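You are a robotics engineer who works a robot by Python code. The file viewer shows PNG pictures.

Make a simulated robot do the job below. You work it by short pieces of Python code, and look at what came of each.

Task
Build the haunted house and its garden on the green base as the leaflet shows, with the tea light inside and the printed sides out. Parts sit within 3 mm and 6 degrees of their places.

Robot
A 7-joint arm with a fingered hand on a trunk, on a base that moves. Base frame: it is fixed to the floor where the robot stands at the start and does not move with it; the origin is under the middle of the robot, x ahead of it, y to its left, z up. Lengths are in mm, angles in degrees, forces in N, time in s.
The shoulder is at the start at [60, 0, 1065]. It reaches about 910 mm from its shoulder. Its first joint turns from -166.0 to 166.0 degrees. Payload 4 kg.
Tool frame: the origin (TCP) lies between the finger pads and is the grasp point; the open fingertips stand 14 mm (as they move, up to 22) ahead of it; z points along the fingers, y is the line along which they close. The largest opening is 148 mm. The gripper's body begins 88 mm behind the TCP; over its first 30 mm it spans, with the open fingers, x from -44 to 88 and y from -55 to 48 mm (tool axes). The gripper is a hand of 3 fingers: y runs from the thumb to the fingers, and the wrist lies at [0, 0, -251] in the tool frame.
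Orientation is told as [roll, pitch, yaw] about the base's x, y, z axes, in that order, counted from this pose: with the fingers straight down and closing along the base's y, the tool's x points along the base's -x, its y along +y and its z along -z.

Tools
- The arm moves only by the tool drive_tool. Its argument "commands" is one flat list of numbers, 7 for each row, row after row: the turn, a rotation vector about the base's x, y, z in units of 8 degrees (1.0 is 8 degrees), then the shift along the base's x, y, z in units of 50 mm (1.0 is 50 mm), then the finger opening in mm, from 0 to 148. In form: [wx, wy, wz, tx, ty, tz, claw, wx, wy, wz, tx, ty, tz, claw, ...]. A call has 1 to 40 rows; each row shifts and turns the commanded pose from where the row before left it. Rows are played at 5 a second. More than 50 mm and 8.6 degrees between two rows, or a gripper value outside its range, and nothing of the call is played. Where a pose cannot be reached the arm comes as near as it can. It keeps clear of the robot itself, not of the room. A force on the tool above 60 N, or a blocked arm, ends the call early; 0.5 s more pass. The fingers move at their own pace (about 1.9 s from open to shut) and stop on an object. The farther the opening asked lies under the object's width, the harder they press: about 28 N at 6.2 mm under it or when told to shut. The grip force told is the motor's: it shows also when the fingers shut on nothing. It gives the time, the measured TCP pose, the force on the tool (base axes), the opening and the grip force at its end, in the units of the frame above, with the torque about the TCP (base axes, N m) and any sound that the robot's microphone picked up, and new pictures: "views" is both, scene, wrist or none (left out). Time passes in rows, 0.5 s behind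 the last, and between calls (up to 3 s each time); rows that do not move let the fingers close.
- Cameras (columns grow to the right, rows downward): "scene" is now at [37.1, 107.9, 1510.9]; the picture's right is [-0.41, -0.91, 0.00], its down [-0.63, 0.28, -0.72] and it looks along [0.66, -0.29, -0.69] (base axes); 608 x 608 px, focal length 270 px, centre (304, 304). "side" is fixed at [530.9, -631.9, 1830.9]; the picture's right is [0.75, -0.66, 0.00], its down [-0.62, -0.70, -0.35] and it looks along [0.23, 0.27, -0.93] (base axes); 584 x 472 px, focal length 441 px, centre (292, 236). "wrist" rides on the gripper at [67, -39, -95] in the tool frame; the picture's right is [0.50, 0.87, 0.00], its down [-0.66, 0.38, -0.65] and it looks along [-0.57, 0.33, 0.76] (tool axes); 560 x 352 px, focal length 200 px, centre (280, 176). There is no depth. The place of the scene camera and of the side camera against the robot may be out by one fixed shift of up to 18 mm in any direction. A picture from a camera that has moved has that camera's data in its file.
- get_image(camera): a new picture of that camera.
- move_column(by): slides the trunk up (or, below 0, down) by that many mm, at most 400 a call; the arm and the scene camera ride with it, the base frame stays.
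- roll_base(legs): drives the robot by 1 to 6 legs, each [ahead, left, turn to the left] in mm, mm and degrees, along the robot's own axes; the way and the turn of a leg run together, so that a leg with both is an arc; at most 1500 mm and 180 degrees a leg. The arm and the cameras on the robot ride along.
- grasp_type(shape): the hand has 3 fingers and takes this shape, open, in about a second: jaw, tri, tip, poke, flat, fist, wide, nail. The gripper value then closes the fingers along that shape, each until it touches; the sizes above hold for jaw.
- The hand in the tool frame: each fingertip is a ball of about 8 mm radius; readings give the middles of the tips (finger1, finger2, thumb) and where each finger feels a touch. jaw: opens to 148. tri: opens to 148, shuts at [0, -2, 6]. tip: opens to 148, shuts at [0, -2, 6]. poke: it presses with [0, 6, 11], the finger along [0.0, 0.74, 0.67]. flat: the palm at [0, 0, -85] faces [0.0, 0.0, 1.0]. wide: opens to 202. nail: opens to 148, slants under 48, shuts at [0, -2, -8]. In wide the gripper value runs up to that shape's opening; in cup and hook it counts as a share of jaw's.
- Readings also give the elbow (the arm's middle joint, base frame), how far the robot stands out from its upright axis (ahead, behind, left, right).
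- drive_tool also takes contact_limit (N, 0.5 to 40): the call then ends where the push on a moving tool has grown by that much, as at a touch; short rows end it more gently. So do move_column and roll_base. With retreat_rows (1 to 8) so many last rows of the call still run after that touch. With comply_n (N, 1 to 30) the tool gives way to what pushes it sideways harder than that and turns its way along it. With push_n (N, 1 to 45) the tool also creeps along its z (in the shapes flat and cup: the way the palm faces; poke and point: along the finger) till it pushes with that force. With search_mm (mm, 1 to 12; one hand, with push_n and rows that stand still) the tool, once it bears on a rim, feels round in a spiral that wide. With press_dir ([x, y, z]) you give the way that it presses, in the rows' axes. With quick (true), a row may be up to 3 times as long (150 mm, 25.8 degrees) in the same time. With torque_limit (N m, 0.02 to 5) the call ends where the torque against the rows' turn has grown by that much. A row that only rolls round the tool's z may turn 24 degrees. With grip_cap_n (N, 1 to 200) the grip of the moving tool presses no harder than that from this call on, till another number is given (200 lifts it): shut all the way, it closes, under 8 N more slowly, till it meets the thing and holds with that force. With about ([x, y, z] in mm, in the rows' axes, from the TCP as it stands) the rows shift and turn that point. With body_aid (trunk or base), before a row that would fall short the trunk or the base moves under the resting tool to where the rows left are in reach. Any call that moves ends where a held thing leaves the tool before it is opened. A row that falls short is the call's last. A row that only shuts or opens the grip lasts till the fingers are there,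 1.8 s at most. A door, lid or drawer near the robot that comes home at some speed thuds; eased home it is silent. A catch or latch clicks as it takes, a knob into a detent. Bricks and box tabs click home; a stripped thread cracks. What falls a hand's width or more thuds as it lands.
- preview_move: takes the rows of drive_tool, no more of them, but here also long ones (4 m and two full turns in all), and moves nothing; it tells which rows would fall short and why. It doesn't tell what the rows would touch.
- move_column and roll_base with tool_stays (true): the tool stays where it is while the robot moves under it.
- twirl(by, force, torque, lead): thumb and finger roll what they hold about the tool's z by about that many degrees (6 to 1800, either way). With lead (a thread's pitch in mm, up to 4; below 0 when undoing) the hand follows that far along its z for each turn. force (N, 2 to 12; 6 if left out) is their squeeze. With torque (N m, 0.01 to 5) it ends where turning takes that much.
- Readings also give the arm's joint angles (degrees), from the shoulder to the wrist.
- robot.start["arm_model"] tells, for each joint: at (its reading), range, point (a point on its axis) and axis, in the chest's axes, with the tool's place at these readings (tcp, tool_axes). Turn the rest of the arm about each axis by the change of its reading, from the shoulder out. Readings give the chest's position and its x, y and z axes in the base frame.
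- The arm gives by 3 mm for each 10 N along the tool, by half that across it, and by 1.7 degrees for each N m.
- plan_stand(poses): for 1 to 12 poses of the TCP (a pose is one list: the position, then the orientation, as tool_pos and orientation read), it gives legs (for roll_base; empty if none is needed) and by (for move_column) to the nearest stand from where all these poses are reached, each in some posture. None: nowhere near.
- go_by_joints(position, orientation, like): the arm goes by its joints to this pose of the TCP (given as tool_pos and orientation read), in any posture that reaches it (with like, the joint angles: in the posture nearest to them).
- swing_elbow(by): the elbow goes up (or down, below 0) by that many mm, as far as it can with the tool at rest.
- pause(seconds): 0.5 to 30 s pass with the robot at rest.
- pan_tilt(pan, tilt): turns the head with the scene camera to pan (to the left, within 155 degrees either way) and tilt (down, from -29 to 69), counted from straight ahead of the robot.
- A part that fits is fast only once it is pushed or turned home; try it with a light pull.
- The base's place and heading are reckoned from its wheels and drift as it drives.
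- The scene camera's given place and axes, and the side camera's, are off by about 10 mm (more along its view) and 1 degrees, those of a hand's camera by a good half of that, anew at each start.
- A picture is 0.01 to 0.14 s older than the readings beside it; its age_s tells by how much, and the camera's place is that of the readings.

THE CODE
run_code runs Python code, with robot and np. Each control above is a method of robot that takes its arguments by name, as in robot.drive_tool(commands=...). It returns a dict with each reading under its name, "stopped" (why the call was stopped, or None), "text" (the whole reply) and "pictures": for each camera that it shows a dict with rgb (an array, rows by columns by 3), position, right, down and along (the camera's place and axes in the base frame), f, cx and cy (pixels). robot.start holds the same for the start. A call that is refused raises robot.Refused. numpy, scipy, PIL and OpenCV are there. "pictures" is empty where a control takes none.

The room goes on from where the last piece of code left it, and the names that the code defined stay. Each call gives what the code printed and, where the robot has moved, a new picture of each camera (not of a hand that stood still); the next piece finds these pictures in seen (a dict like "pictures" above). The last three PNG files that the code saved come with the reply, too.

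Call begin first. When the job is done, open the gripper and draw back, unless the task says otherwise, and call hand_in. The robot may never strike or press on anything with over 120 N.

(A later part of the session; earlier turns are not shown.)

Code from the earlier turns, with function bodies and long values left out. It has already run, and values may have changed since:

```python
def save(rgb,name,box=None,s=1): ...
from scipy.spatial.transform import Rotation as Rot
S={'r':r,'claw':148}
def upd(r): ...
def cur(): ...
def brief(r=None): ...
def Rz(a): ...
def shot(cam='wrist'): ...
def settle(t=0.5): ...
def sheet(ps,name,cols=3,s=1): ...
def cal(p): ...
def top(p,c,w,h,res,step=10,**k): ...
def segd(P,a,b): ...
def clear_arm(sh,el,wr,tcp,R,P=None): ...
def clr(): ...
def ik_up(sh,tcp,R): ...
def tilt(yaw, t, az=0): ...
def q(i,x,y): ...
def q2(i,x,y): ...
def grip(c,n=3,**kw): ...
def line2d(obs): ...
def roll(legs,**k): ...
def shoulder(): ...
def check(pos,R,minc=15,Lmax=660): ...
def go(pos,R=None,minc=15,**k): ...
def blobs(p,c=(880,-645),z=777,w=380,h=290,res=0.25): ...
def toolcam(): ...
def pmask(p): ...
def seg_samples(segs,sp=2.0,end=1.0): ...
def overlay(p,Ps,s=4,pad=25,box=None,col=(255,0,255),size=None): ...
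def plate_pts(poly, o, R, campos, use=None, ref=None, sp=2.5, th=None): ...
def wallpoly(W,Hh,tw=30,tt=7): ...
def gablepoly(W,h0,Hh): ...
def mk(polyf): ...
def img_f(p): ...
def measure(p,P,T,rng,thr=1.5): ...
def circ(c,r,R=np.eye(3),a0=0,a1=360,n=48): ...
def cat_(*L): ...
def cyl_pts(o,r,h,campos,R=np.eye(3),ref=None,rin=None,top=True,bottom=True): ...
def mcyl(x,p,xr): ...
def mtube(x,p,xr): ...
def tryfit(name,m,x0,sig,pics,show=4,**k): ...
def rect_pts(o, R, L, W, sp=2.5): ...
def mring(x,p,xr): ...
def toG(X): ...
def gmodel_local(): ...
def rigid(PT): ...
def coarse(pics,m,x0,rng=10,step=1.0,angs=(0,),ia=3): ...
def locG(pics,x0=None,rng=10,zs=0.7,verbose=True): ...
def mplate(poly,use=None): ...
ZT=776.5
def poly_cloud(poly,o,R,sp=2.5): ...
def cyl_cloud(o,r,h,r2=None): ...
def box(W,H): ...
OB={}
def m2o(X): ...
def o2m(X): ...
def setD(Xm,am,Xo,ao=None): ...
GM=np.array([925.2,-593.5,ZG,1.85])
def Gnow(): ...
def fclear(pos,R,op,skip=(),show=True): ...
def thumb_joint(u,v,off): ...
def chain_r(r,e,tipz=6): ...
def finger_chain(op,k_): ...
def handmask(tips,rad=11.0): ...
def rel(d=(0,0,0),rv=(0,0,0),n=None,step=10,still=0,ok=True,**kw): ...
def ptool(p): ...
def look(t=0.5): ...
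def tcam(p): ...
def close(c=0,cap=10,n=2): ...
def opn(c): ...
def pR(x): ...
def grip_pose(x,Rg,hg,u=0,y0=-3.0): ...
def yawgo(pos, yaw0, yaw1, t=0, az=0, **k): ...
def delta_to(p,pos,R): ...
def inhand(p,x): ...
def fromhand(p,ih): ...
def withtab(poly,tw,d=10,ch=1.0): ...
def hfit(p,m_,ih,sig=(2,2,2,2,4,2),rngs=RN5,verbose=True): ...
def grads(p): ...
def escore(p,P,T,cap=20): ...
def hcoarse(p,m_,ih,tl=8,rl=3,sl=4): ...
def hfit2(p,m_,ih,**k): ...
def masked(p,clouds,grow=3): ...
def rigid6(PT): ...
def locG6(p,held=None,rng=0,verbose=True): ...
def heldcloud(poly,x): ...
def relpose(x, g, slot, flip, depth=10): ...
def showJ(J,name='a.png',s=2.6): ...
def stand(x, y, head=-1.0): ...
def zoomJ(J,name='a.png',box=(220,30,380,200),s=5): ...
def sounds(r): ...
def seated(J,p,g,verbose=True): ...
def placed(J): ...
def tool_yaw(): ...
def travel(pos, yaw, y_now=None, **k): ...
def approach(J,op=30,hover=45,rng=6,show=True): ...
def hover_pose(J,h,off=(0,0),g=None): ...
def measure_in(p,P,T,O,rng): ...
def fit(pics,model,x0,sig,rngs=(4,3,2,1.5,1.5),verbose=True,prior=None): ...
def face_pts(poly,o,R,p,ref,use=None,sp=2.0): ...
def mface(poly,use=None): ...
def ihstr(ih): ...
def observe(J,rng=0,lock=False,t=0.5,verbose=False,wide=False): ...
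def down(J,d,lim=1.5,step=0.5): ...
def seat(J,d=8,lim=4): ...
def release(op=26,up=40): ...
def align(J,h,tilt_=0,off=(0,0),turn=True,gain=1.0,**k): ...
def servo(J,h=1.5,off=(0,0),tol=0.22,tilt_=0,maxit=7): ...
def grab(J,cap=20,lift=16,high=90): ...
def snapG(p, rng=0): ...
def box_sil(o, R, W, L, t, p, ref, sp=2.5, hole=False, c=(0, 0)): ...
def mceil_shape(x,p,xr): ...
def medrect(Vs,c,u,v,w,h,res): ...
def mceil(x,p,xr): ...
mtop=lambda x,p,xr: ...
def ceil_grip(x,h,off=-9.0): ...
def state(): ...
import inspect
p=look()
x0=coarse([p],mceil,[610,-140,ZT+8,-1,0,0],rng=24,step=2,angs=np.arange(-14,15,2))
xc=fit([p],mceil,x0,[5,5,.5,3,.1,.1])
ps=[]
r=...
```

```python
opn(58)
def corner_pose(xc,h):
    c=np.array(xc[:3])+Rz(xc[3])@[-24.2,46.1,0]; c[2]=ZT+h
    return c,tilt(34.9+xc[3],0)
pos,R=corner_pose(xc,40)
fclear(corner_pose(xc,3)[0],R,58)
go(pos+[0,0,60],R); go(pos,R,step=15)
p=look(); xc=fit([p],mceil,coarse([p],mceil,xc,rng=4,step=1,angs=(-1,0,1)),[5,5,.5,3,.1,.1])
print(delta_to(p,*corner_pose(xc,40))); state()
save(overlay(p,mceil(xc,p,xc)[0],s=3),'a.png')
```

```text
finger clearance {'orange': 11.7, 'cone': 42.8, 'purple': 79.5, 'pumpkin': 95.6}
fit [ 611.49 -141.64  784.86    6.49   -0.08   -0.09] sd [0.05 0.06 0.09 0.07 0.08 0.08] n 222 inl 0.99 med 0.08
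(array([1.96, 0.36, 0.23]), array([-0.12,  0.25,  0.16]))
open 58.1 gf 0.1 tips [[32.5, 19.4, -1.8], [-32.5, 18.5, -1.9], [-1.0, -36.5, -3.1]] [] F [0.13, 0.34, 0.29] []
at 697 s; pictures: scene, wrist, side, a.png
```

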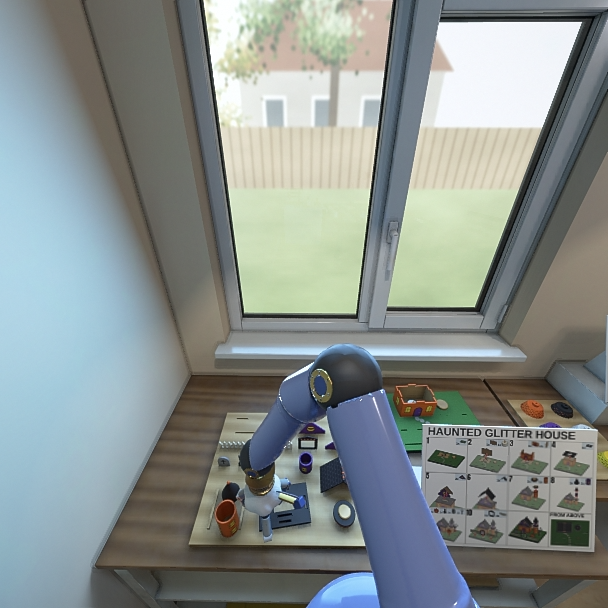

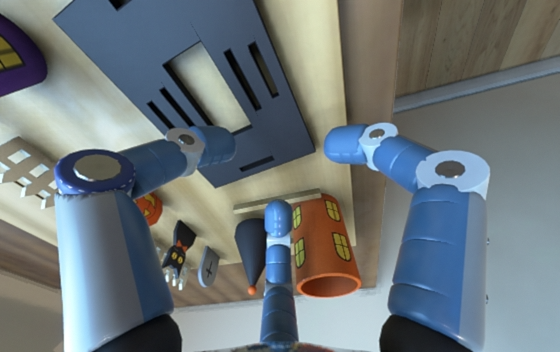

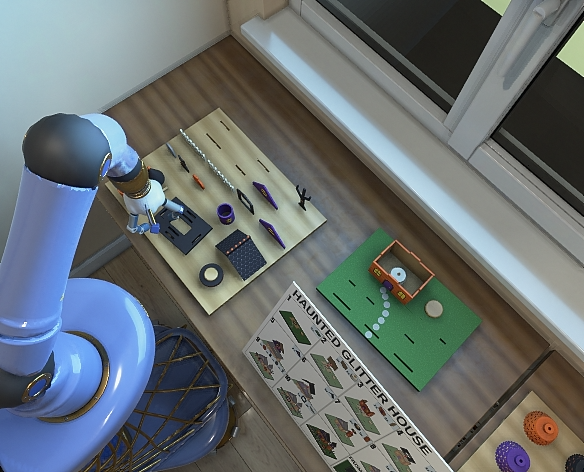

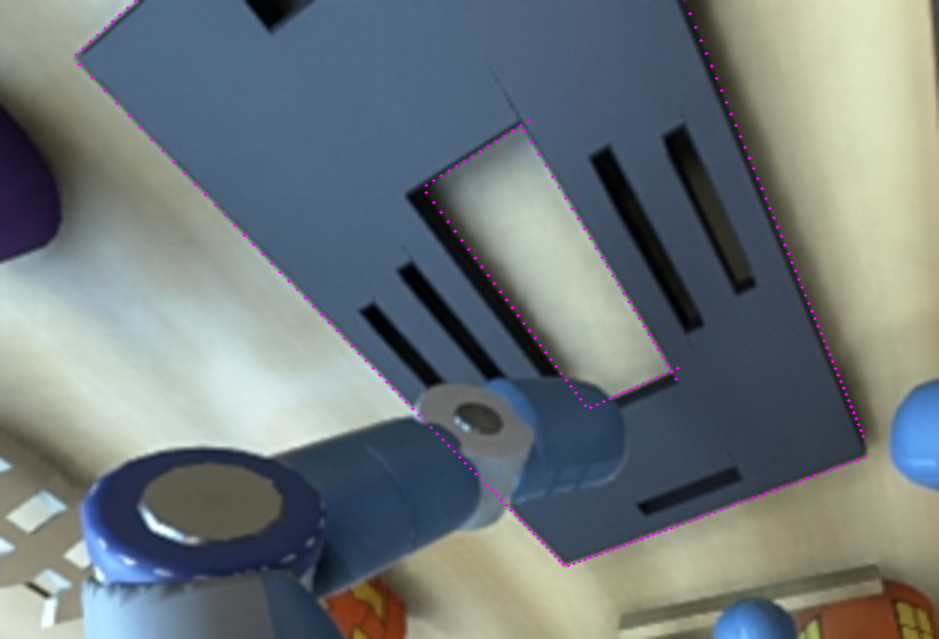

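```python
d,rv=delta_to(p,*corner_pose(xc,20)); rel(d,rv,step=8)
p=look(); xc=fit([p],mceil,xc,[5,5,.5,3,.1,.1])
d,rv=delta_to(p,*corner_pose(xc,16)); print(d,rv); rel(d,rv,step=4)
r=rel([0,0,-14],step=1.5,contact_limit=3); r=settle(); brief(); state()
p=look(); print(ptool(p)[0]-[0,0,ZT])
xc=fit([p],mceil,xc,[5,5,.5,3,.1,.1]); print(delta_to(p,*corner_pose(xc,0)))
save(p['rgb'],'a.png',s=2.2)
```

```text
fit [ 611.7  -141.16  785.51    6.56   -0.11   -0.12] sd [0.04 0.06 0.07 0.06 0.08 0.07] n 211 inl 0.99 med 0.07
[-1.08 -0.24 -4.75] [ 0.05 -0.42  0.15]
STOP stopped in row 9: the force on the tool changed by as much as was asked; the commanded pose now lies on the row's line, as far along as the tool got
t 702.0 pos [583.4, -98.0, 781.0] ori [0.0, 0.0, 41.4] F [0.2, 0.0, 0.1] T [-0.01, -0.02, 0.02] open 57.6 gf 0.1 stop None
open 57.6 gf 0.1 tips [[32.5, 19.4, -1.8], [-32.4, 17.9, -2.9], [-1.0, -36.5, -3.1]] ['touch: [[31.3, 16.9, 7.2], -, -]'] F [0.02, 0.45, 0.87] []
[582.28 -97.79   5.77]
fit [ 612.48 -139.03  783.83    6.37   -0.09   -0.1 ] sd [0.05 0.12 0.09 0.07 0.08 0.07] n 182 inl 0.86 med 0.09
(array([ 1.04,  1.89, -5.77]), array([-0.19,  0.05, -0.02]))
at 703 s; pictures: scene, wrist, side, a.png
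```

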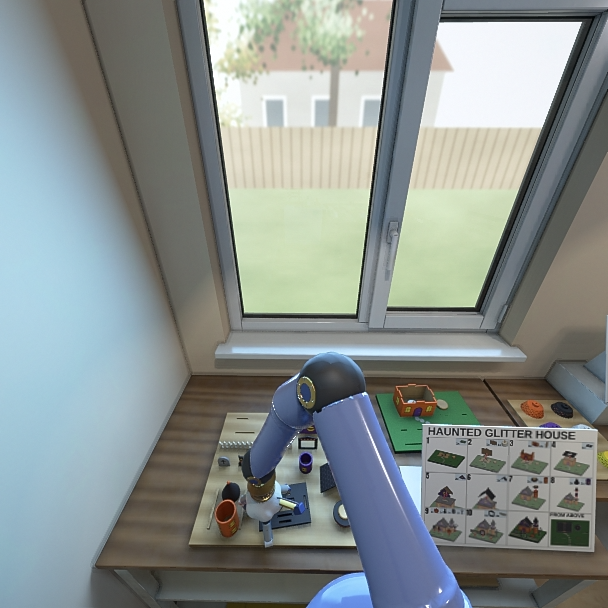

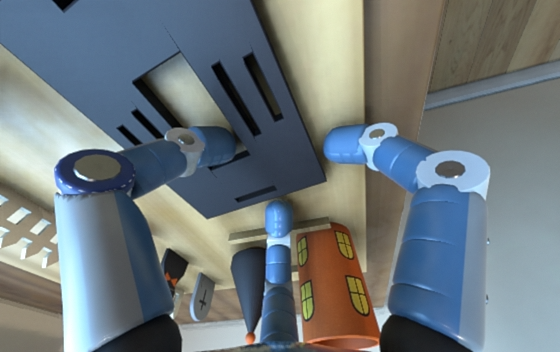

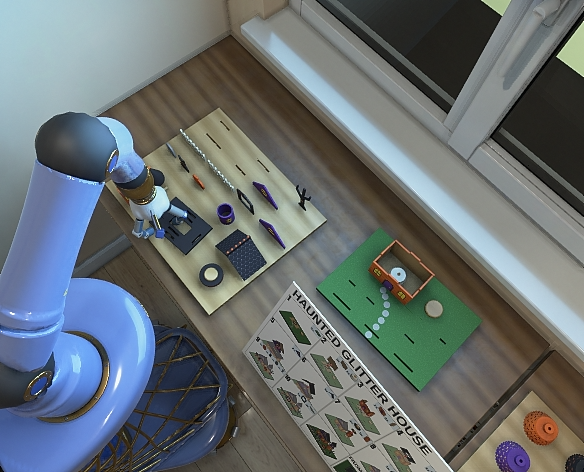

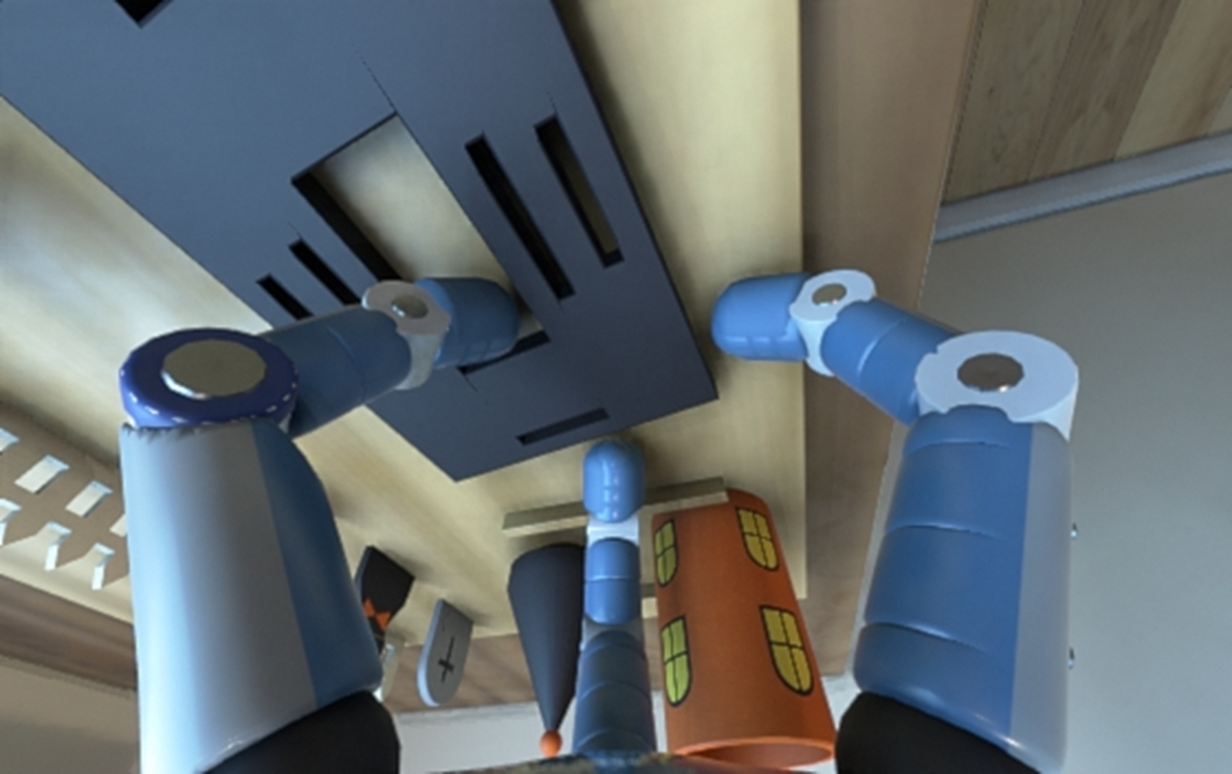

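```python
for c in (53.5,50):
    opn(c); r=rel([0,0,-6],step=1,contact_limit=3); r=settle(); brief(); state()
p=look(); print(ptool(p)[0]-[0,0,ZT]); xc2=fit([p],mceil,xc,[5,5,.2,3,.1,.1]); print(delta_to(p,*corner_pose(xc2,0)))
save(p['rgb'],'a.png',s=2.2)
```

```text
STOP stopped in row 6: the force on the tool changed by as much as was asked; the commanded pose now lies on the row's line, as far along as the tool got
t 706.3 pos [583.3, -97.4, 779.3] ori [0.0, 0.0, 41.4] F [-0.3, -0.5, 1.8] T [0.02, 0.03, -0.03] open 52.8 gf 0.1 stop None
open 52.8 gf 0.1 tips [[29.7, 17.5, -4.9], [-30.2, 17.1, -4.5], [0.4, -34.4, -4.4]] ['touch: [[27.0, 16.2, 3.7], -, [0.3, -31.9, 3.4]]'] F [0.05, -0.53, 1.83] []
STOP stopped in row 6: the force on the tool changed by as much as was asked; the commanded pose now lies on the row's line, as far along as the tool got
t 710.0 pos [582.5, -98.6, 775.6] ori [0.0, -0.1, 41.4] F [0.5, 0.3, 0.8] T [0.04, -0.02, -0.02] open 47.7 gf 0.2 stop None
open 47.7 gf 0.2 tips [[26.6, 14.6, -9.2], [-26.7, 14.1, -8.4], [-0.1, -31.3, -8.6]] ['touch: [[20.9, 10.8, -8.0], [-22.7, 10.9, -4.9], [0.2, -25.9, -7.9]]'] F [-0.41, 0.07, 1.37] []
[582.18 -98.58  -1.76]
fit [ 613.14 -139.59  783.51    5.6    -0.1    -0.16] sd [0.05 0.11 0.08 0.08 0.07 0.07] n 148 inl 0.85 med 0.07
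(array([2.38, 2.51, 1.76]), array([ 0.  ,  0.1 , -0.85]))
at 711 s; pictures: scene, wrist, side, a.png
```

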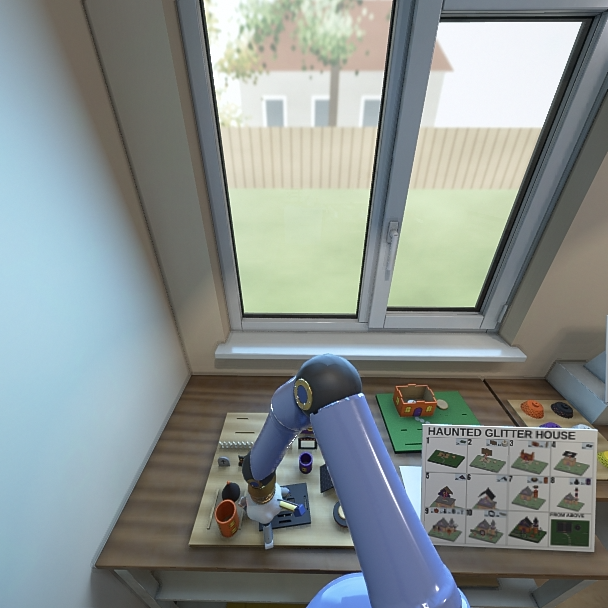

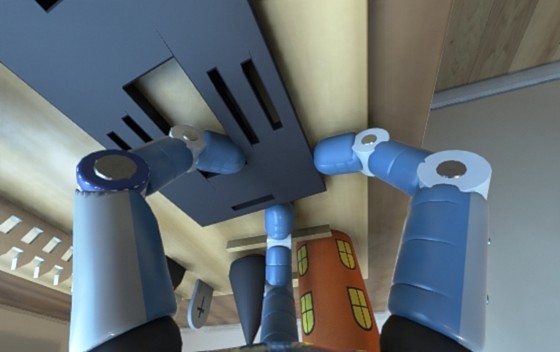

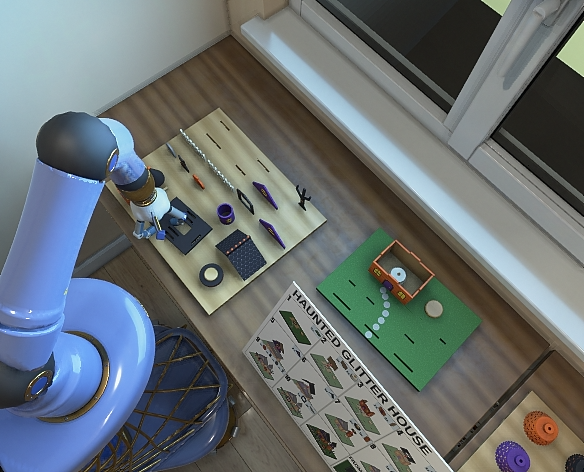

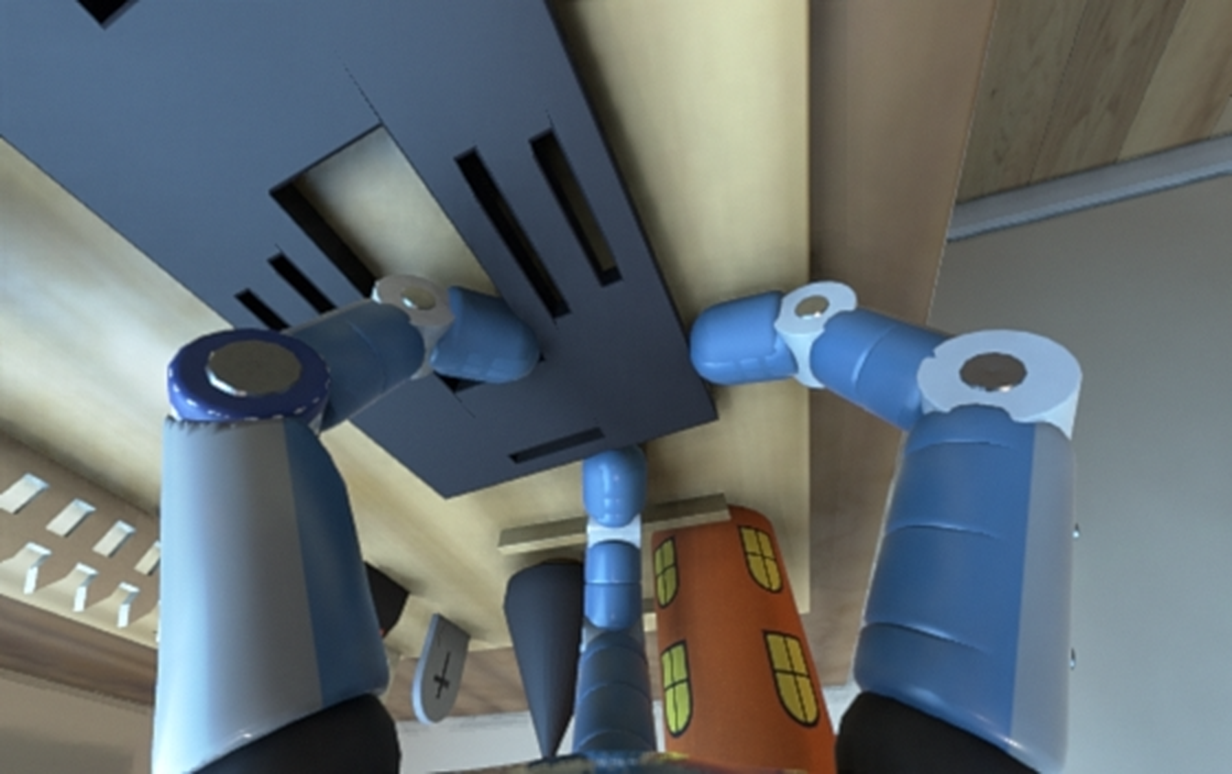

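```python
S['claw']=20
r=upd(robot.drive_tool(commands=[0,0,0,0,0,0,20]*3,grip_cap_n=6,push_n=5)); r=settle(); brief(); state()
r=rel([0,0,4],step=1); r=settle(); brief(); state()
def cfit(p,x0,sig=(3,3,3,3,2,2),**k):
    x=fit([p],mceil,x0,sig,**k); tp,tR=ptool(p)
    o=tR.T@(x[:3]-tp); n=tR.T@pR(x)[:,2]
    print('in hand o',o.round(2),'n(deg)',np.degrees(n[:2]).round(2),'top z at TCP',round(float(o@n/n[2]),2))
    return x
cfit(p,xc2)
p=look(); xc3=cfit(p,xc2+[0,0,3,0,0,0])
save(overlay(p,mceil(xc3,p,xc3)[0],s=2.2,box=[0,0,560,352]),'a.png')
```

```text
t 712.6 pos [583.3, -97.7, 774.5] ori [-0.1, -0.3, 41.4] F [-0.4, -0.8, 6.7] T [-0.02, -0.08, 0.05] open 43.5 gf 5.2 stop None
open 43.5 gf 5.2 tips [[24.7, 14.8, -8.4], [-25.1, 15.4, -8.6], [-0.1, -29.6, -8.1]] ['touch: [[20.6, 11.0, -9.0], [-22.7, 11.3, -4.7], [-1.9, -25.8, -3.0]]'] F [-0.14, -0.44, 6.55] []
t 714.3 pos [583.9, -97.5, 776.3] ori [0.0, -0.1, 41.4] F [-0.6, 0.2, -0.4] T [0.03, -0.03, 0.03] open 46.0 gf 5.7 stop None
open 46.0 gf 5.7 tips [[24.7, 14.8, -8.4], [-25.5, 15.3, -8.0], [-0.3, -31.2, -8.0]] ['touch: [[19.9, 11.5, -8.0], [-22.7, 10.2, -7.0], [-0.9, -25.9, -4.2]]'] F [0.07, 0.16, -0.1] []
fit [ 613.14 -139.07  782.13    5.65   -1.74   -0.08] sd [0.05 0.09 0.14 0.1  0.16 0.1 ] n 151 inl 0.85 med 0.11
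in hand o [  3.5  -50.86  -7.33] n(deg) [1.29 1.01] top z at TCP -6.51
fit [ 614.69 -138.67  782.93    5.07   -1.24    0.21] sd [0.05 0.11 0.11 0.1  0.13 0.11] n 151 inl 0.87 med 0.12
in hand o [  3.07 -50.72  -6.44] n(deg) [1.04 0.61] top z at TCP -5.95
at 715 s; pictures: scene, wrist, side, a.png
```

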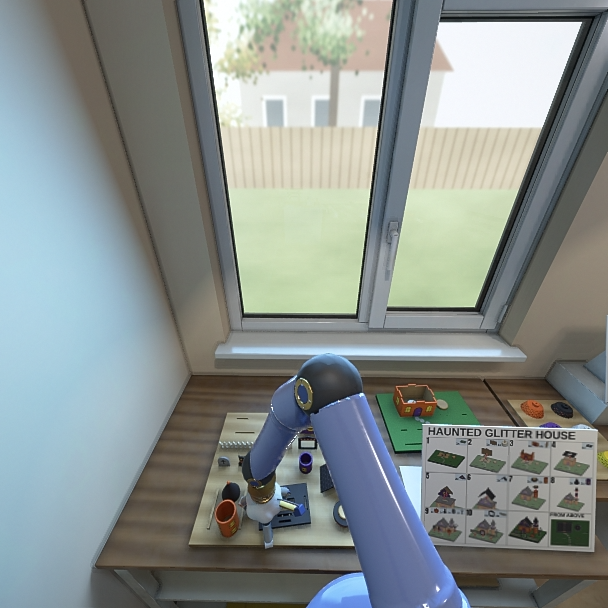

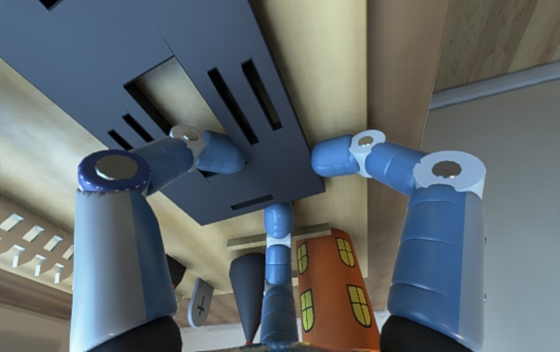

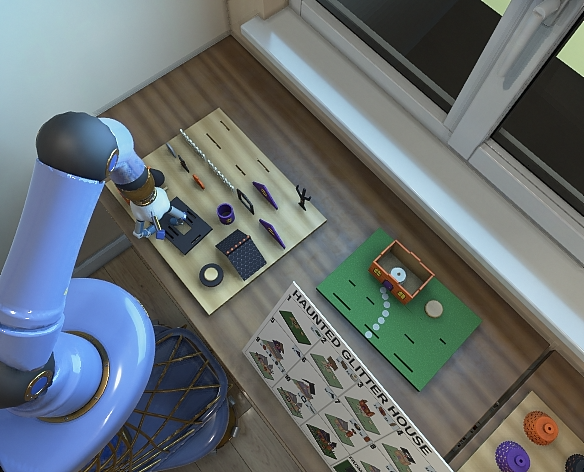

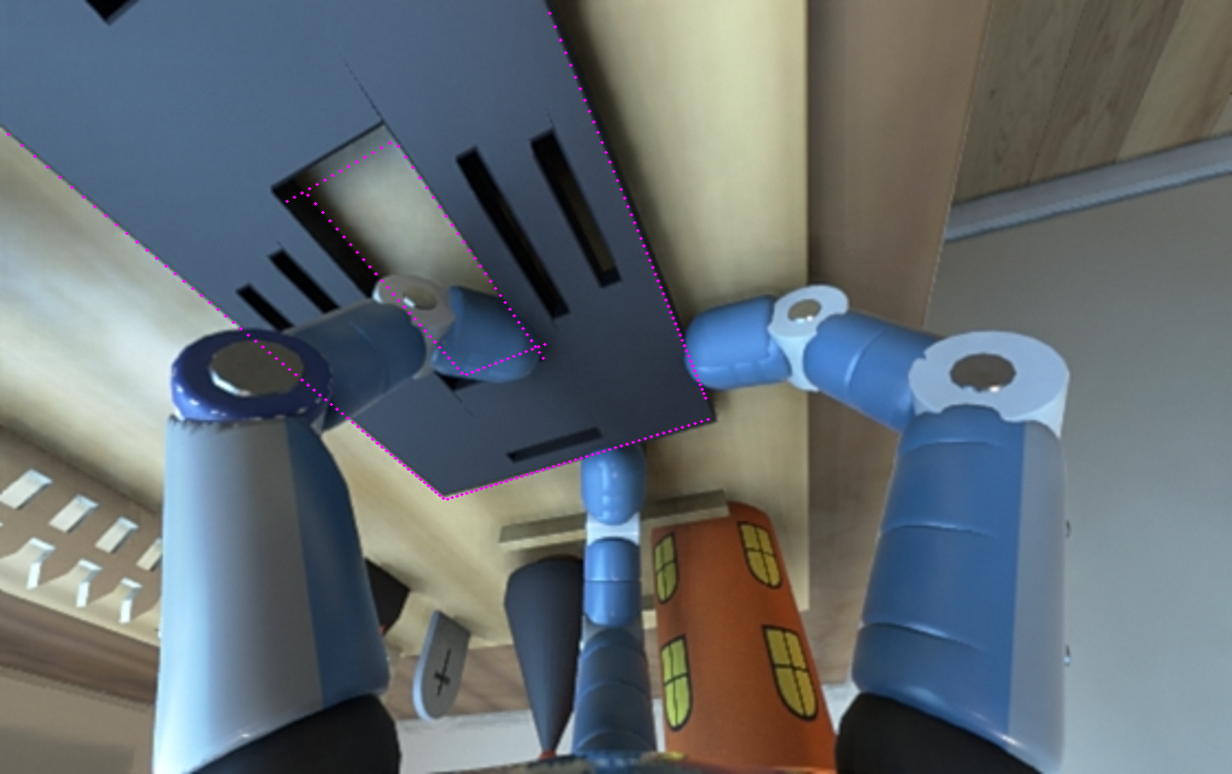

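```python
def rim(o,R,cx,cy,W,L,sp=1.5):
    cs=[np.array([cx+sx*W/2,cy+sy*L/2,0.]) for sx,sy in ((-1,-1),(1,-1),(1,1),(-1,1))]
    return [(o+R@cs[k],o+R@cs[(k+1)%4],max(2,int((W if k%2==0 else L)/sp))) for k in range(4)]
CSL=[(38,0,5.2,31.2),(-38,0,5.2,31.2),(0,58,31.2,5.2),(0,-58,31.2,5.2),(24,0,4.9,36.8),(-24,0,4.9,36.8)]
def mceil2(x,p,xr):
    ref=(np.array(xr[:3]),pR(xr));o=np.array(x[:3]);R=pR(x)
    s=box_sil(o,R,96,134.2,8,p,ref,sp=2)+box_sil(o,R,27.8,56,8,p,ref,hole=True,sp=1.5)
    for c in CSL: s+=rim(o,R,*c)
    return seg_samples(s)[:2]
def cfit(p,x0,sig=(3,3,3,3,2,2),**k):
    x=fit([p],mceil2,x0,sig,**k); tp,tR=ptool(p)
    o=tR.T@(x[:3]-tp); n=tR.T@pR(x)[:,2]
    print('in hand o',o.round(2),'n(deg)',np.degrees(n[:2]/n[2]).round(2),'top z at TCP',round(float(o@n/n[2]),2))
    return x
x0=coarse([p],mceil2,[613,-141,786,5.5,0,0],rng=4,step=0.5,angs=(-1,-.5,0,.5,1))
xc3=cfit(p,x0,rngs=(3,2,1.5,1.5,1.2))
save(overlay(p,mceil2(xc3,p,xc3)[0],s=3,box=[0,0,400,260]),'a.png')
```

```text
fit [ 613.1  -141.54  786.06    4.93    0.64    0.09] sd [0.04 0.05 0.08 0.09 0.09 0.08] n 331 inl 0.86 med 0.15
in hand o [  6.15 -51.82  -9.57] n(deg) [0.55 0.41] top z at TCP -9.88
at 715 s; pictures: a.png
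```

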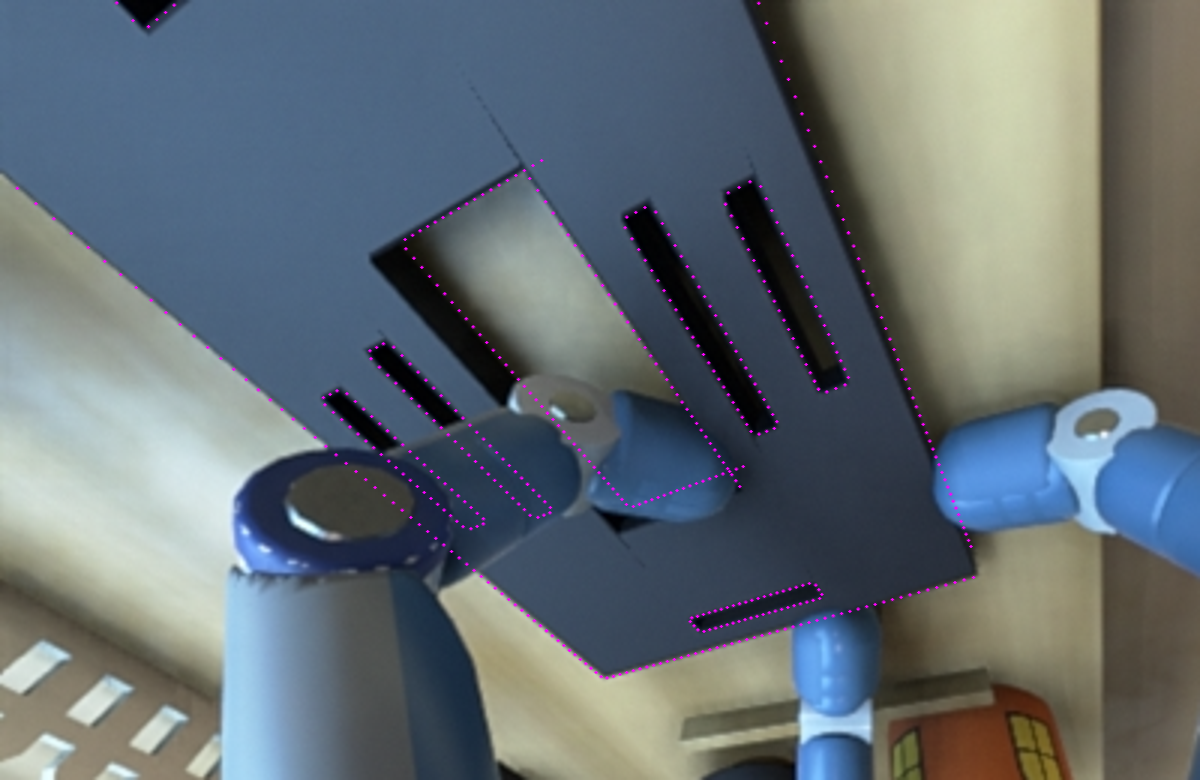

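```python
def c2hand(p,x):
    tp,tR=ptool(p);return tR.T@(x[:3]-tp),tR.T@pR(x)
def hand2c(p,H):
    tp,tR=ptool(p);o=tp+tR@H[0];e=Rot.from_matrix(tR@H[1]).as_euler('ZYX',degrees=True);return np.r_[o,e]
HC=c2hand(p,xc3)
def ctrack(t=0.5,rngs=(3,2,1.5,1.5,1.2)):
    global HC,p,xcc
    p=look(t);xcc=cfit(p,hand2c(p,HC),rngs=rngs);HC=c2hand(p,xcc);state();return xcc
rel([0,0,4],step=1);ctrack()
for i in range(2):
    rel([15,-10,0],step=4);rel([-15,10,0],step=4);ctrack(3)
print(S['r']['t'])
```

```text
fit [ 611.21 -141.43  789.57    4.89    2.17    1.07] sd [0.04 0.05 0.08 0.09 0.09 0.08] n 323 inl 0.84 med 0.18
in hand o [  6.12 -52.19  -8.24] n(deg) [1.16 2.07] top z at TCP -10.01
open 46.6 gf 5.9 tips [[24.9, 13.2, -8.6], [-26.2, 13.5, -8.4], [-0.3, -31.2, -8.0]] ['touch: [[19.9, 10.8, -8.8], [-22.7, 8.7, -6.0], [-0.7, -26.5, -5.4]]'] F [-0.15, 0.11, 0.4] []
fit [ 613.32 -141.85  789.56    5.19    1.73    0.93] sd [0.05 0.06 0.1  0.08 0.1  0.08] n 330 inl 0.78 med 0.24
in hand o [  6.58 -52.45  -9.15] n(deg) [0.96 1.74] top z at TCP -10.63
open 46.4 gf 6.0 tips [[24.9, 13.2, -8.6], [-25.6, 14.0, -8.3], [0.0, -30.5, -8.0]] ['touch: [[19.4, 11.6, -9.7], [-22.6, 8.8, -5.4], [-2.4, -26.3, -4.4]]'] F [-0.09, 0.19, -0.49] []
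fit [ 610.38 -142.45  789.12    5.21    0.69    1.25] sd [0.06 0.06 0.1  0.08 0.1  0.09] n 325 inl 0.77 med 0.20
in hand o [  6.72 -52.4   -9.16] n(deg) [-0.01  1.32] top z at TCP -10.37
open 46.2 gf 6.0 tips [[24.9, 13.2, -8.6], [-25.6, 14.0, -8.3], [0.0, -30.5, -8.0]] ['touch: [[20.1, 11.3, -8.0], [-22.2, 8.5, -5.5], [-2.0, -25.8, -3.7]]'] F [0.18, -0.03, -0.32] []
728.0
at 728 s; pictures: scene, wrist, side
```

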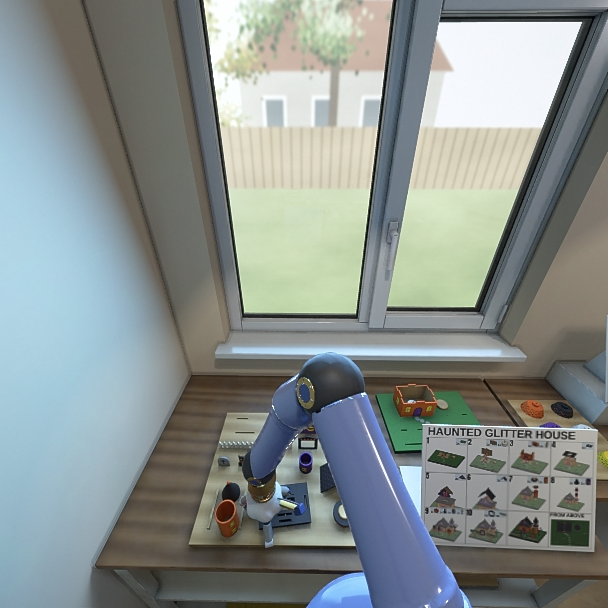

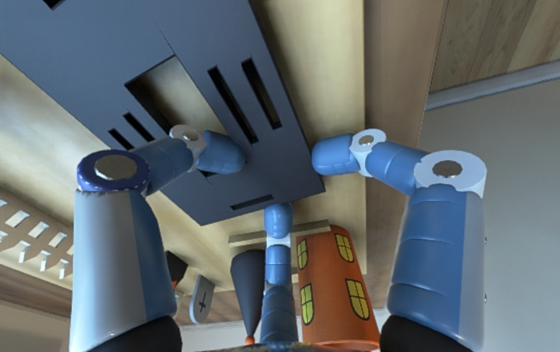

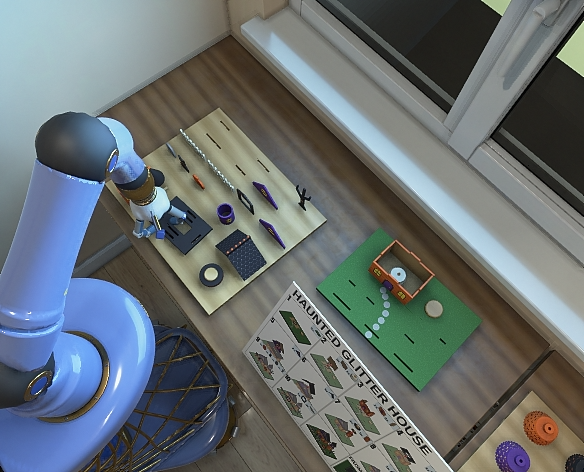

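```python
rel([0,-5,4],step=2);ctrack()
for i in range(3):
    rel([20,-10,0],[0,0,-6],n=2);rel([-20,10,0],[0,0,6],n=2);rel([0,0,8],n=1);rel([0,0,-8],n=2);rel([0,-12,0],n=1);rel([0,12,0],n=1);ctrack(4)
print(S['r']['t'])
save(overlay(p,mceil2(xcc,p,xcc)[0],s=3,box=[0,0,400,260]),'a.png')
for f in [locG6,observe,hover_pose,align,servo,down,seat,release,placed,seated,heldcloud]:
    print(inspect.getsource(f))
```

```text
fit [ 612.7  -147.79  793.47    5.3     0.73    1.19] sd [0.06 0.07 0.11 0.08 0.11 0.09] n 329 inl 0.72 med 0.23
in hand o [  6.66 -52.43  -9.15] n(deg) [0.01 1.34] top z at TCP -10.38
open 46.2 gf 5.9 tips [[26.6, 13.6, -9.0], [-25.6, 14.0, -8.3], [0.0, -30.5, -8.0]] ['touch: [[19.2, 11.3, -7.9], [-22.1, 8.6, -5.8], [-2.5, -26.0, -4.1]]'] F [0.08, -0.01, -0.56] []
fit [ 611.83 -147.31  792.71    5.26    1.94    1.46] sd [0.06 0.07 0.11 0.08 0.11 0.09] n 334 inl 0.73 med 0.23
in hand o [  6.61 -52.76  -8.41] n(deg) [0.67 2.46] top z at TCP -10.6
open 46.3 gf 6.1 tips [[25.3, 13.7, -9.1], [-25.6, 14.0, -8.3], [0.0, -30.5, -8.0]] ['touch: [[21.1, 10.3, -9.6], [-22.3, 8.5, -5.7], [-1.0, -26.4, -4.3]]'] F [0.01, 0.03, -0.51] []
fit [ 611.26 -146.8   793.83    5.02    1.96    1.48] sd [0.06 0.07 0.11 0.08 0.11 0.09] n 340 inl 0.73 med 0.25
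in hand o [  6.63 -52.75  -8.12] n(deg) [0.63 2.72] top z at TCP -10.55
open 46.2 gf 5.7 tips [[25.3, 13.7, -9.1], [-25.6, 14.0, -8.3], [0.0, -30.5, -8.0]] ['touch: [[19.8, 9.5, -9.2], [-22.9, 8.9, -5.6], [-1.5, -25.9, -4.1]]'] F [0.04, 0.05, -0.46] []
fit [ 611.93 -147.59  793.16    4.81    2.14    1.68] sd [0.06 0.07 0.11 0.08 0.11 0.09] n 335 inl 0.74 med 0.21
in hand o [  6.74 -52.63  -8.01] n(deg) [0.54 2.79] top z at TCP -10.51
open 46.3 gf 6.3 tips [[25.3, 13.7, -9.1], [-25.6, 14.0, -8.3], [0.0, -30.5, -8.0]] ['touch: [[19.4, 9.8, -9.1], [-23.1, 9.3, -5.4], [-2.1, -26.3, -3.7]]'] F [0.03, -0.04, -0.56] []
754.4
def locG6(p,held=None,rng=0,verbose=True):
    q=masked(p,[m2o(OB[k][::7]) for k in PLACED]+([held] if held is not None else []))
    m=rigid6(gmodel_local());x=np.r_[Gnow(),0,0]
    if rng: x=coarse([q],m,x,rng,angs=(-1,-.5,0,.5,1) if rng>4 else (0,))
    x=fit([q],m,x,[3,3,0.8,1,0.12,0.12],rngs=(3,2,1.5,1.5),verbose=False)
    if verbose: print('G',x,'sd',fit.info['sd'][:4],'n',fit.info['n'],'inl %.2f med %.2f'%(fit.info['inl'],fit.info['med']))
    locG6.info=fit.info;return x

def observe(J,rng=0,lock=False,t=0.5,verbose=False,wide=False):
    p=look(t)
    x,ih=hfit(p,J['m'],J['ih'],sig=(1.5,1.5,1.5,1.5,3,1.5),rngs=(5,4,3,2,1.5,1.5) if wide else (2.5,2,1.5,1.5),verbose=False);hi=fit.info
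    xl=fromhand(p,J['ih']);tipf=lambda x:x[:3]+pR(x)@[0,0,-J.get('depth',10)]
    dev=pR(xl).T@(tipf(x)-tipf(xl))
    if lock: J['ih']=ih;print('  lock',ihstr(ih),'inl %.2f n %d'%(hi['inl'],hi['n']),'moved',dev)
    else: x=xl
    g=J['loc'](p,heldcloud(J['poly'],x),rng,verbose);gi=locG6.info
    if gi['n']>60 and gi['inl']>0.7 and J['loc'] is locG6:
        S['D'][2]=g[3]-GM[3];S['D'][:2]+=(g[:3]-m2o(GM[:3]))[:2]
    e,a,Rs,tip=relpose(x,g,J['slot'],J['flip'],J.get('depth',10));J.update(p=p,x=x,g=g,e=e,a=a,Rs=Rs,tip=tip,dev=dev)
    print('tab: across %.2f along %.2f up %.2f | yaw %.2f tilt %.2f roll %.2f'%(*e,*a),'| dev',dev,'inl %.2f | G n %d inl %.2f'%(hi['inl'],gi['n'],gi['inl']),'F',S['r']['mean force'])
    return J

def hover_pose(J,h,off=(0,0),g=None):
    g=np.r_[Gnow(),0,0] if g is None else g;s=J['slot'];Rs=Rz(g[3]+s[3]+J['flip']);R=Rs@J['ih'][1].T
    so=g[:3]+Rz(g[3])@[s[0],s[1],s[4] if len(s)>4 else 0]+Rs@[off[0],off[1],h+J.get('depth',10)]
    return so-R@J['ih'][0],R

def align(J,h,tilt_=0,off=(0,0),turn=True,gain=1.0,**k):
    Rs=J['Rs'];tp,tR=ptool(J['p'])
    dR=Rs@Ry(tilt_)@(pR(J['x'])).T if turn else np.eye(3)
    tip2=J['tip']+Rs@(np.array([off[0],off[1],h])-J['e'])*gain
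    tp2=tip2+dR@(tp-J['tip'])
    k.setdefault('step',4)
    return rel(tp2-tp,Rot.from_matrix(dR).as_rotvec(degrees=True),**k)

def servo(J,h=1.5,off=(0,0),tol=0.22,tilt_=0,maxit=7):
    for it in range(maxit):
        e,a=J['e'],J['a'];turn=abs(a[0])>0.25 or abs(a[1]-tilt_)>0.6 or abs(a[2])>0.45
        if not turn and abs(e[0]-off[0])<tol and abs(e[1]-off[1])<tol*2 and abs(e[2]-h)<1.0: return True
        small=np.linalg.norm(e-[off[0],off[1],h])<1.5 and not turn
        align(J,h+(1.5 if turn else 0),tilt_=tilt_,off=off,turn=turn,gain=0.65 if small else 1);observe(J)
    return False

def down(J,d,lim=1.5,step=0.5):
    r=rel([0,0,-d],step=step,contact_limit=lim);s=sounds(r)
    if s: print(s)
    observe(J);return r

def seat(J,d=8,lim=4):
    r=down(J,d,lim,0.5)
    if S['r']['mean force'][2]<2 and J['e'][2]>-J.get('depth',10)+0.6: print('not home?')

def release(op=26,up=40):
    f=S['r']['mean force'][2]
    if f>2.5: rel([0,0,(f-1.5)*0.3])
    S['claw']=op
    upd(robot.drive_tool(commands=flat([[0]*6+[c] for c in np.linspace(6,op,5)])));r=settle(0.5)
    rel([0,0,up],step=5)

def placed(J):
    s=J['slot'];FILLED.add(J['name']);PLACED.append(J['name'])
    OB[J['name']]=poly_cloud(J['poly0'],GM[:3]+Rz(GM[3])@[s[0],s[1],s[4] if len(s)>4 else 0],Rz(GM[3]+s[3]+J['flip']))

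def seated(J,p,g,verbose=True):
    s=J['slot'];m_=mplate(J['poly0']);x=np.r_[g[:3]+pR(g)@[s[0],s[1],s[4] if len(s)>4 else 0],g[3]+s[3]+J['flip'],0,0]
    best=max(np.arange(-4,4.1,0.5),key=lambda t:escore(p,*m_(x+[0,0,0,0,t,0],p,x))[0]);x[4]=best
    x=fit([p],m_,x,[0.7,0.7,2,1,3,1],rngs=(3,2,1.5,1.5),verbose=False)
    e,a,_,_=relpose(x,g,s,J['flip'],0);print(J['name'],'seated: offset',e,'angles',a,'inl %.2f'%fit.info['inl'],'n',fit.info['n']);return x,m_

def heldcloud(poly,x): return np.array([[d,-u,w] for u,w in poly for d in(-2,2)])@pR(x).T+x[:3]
at 754 s; pictures: scene, wrist, side, a.png
```

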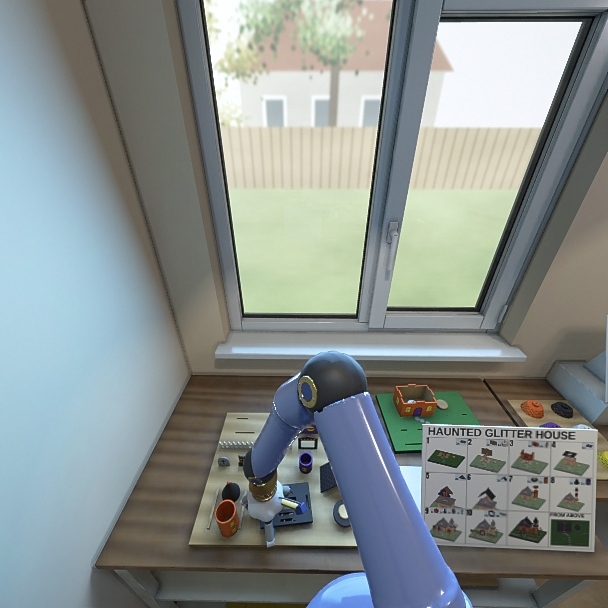

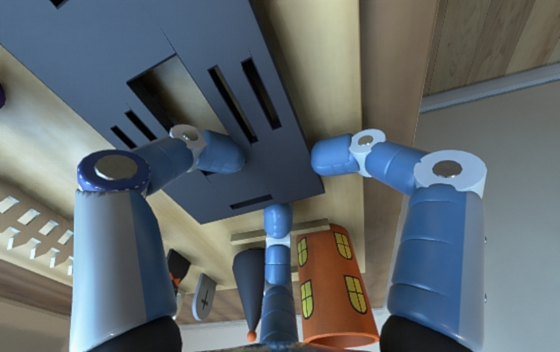

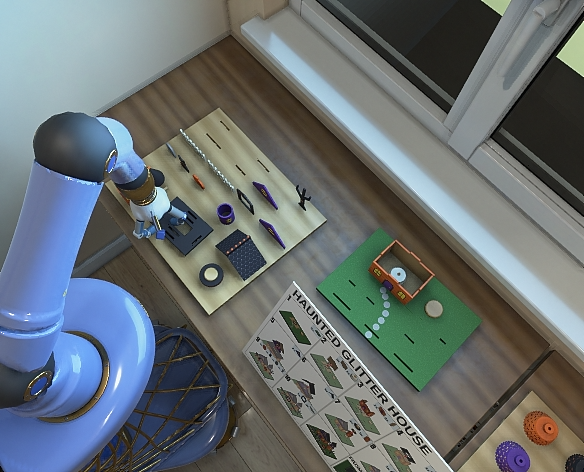

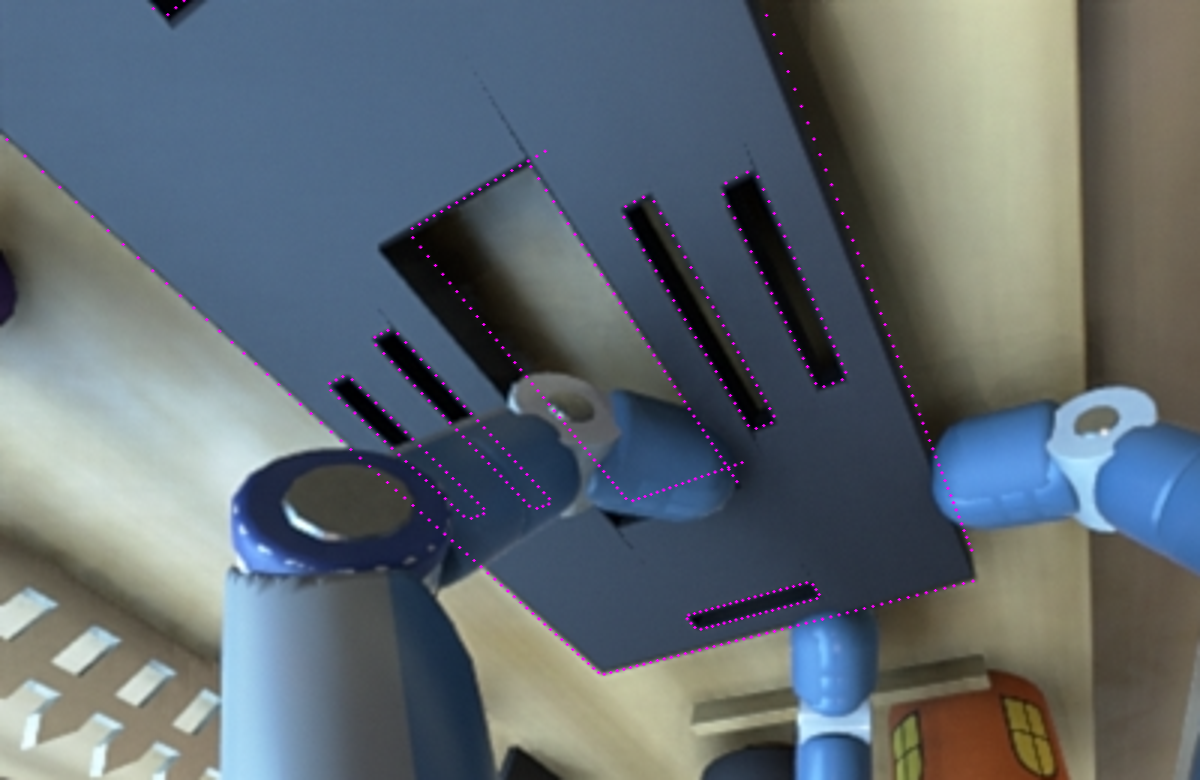

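```python
p0,R_=cur()
go(p0+[8,-10,110],step=12); ctrack()
go([700,-200,950],step=20); go([838,-290,985],tilt(36,0),step=20); ctrack()
print(clr())
```

```text
fit [ 620.23 -156.43  901.66    4.75    2.4     1.87] sd [0.04 0.05 0.08 0.08 0.1  0.09] n 363 inl 0.91 med 0.22
in hand o [  6.16 -52.41  -7.29] n(deg) [0.56 3.06] top z at TCP -10.03
open 46.3 gf 5.9 tips [[25.3, 13.7, -9.1], [-25.6, 14.0, -8.3], [0.0, -30.5, -8.0]] ['touch: [[19.7, 9.1, -9.2], [-23.0, 9.2, -4.5], [-2.0, -25.7, -4.6]]'] F [0.31, -0.03, -0.55] []
fit [ 863.61 -336.18  991.93   -0.76    2.5     2.08] sd [0.04 0.05 0.08 0.08 0.09 0.08] n 364 inl 0.90 med 0.25
in hand o [  6.13 -52.36  -7.21] n(deg) [1.02 3.36] top z at TCP -10.17
open 46.3 gf 5.9 tips [[25.3, 13.7, -9.1], [-25.6, 14.0, -8.3], [0.0, -30.5, -8.0]] ['touch: [[19.7, 10.4, -9.8], [-23.1, 9.4, -5.8], [-1.7, -25.9, -3.9]]'] F [-0.05, 0.31, -0.31] []
{'upper': 288, 'fore': 248, 'hand': 192, 'cam': 143}
at 762 s; pictures: scene, wrist, side
```

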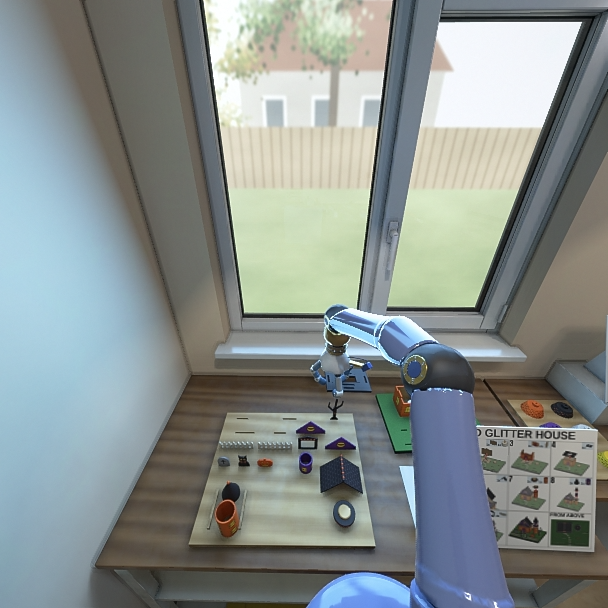

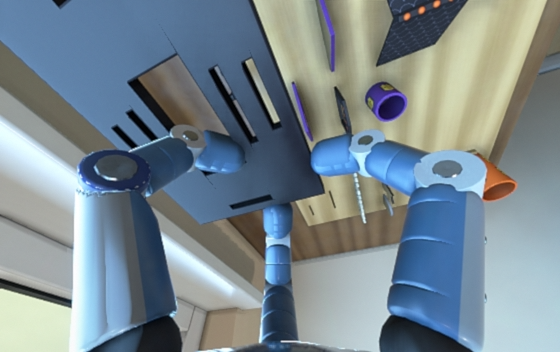

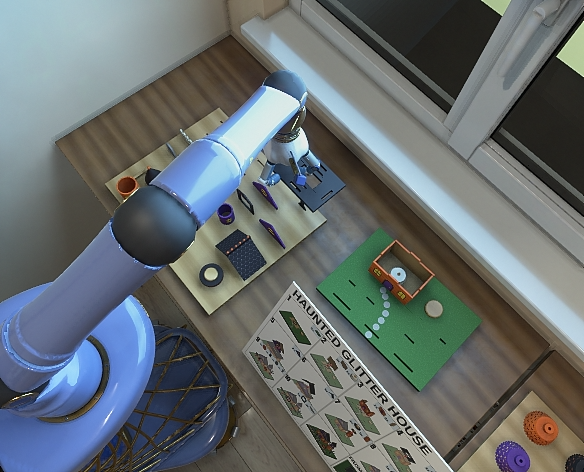

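```python
stand(227,-560)
def cloudC(x):
    P=np.array([[a,b,c] for a in (-49,49) for b in (-68,68) for c in (0,-8)]);return P@pR(x).T+x[:3]
def hoverC(h,g=None,off=(0,0)):
    g=np.r_[Gnow(),0,0] if g is None else g;Rs=Rz(g[3]);R=Rs@HC[1].T
    so=g[:3]+Rs@[off[0],off[1],77.2+8+h];return so-R@HC[0],R
def obsC(rng=0,t=0.5):
    global gC,eC,aC
    x=ctrack(t);gC=locG6(p,cloudC(x),rng);gi=locG6.info
    if gi['n']>60 and gi['inl']>0.7:
        S['D'][2]=gC[3]-GM[3];S['D'][:2]+=(gC[:3]-m2o(GM[:3]))[:2]
    Rg=pR(gC);eC=Rg.T@(x[:3]+pR(x)@[0,0,-8]-gC[:3])-[0,0,77.2];aC=Rot.from_matrix(Rg.T@pR(x)).as_euler('ZYX',degrees=True)
    print('CEIL bottom rel tab tops',eC.round(2),'yaw,pitch,roll',aC.round(2))
pos,R=hoverC(30); print(pos)
go(pos+[0,0,40],R,step=15); go(pos,R,step=10); obsC(10)
m=rigid6(gmodel_local())
save(overlay(p,[mceil2(xcc,p,xcc)[0],m(gC,p,gC)[0]],s=2.4,box=[0,0,560,352]),'a.png')
```

```text
base [218.8, -564.2, -1.5] chest [219.7, -560.9, 1146.8] t 764.1 None [692.0, 323.0, 329.0, 316.0]
base [222.1, -561.6, -1.4] chest [224.3, -561.5, 1147.3] t 764.7 None [692.0, 325.0, 329.0, 316.0]
[ 896.26 -560.46  886.55]
fit [ 923.21 -605.64  896.92    1.47    0.99    0.15] sd [0.05 0.07 0.11 0.08 0.11 0.09] n 318 inl 0.81 med 0.20
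in hand o [  6.56 -52.74  -7.34] n(deg) [1.55 4.13] top z at TCP -10.96
open 46.3 gf 5.9 tips [[25.3, 13.7, -9.1], [-25.6, 14.0, -8.3], [0.0, -30.5, -8.0]] ['touch: [[20.8, 9.2, -9.1], [-23.8, 9.3, -4.5], [-1.7, -25.8, -3.7]]'] F [0.06, 0.12, -0.35] []
G [ 920.85 -604.17  780.93    1.04   -0.03   -0.  ] sd [0.08 0.16 0.38 0.09] n 128 inl 0.99 med 0.10
CEIL bottom rel tab tops [ 2.25 -1.5  30.79] yaw,pitch,roll [0.43 1.02 0.16]
at 768 s; pictures: scene, wrist, side, a.png
```

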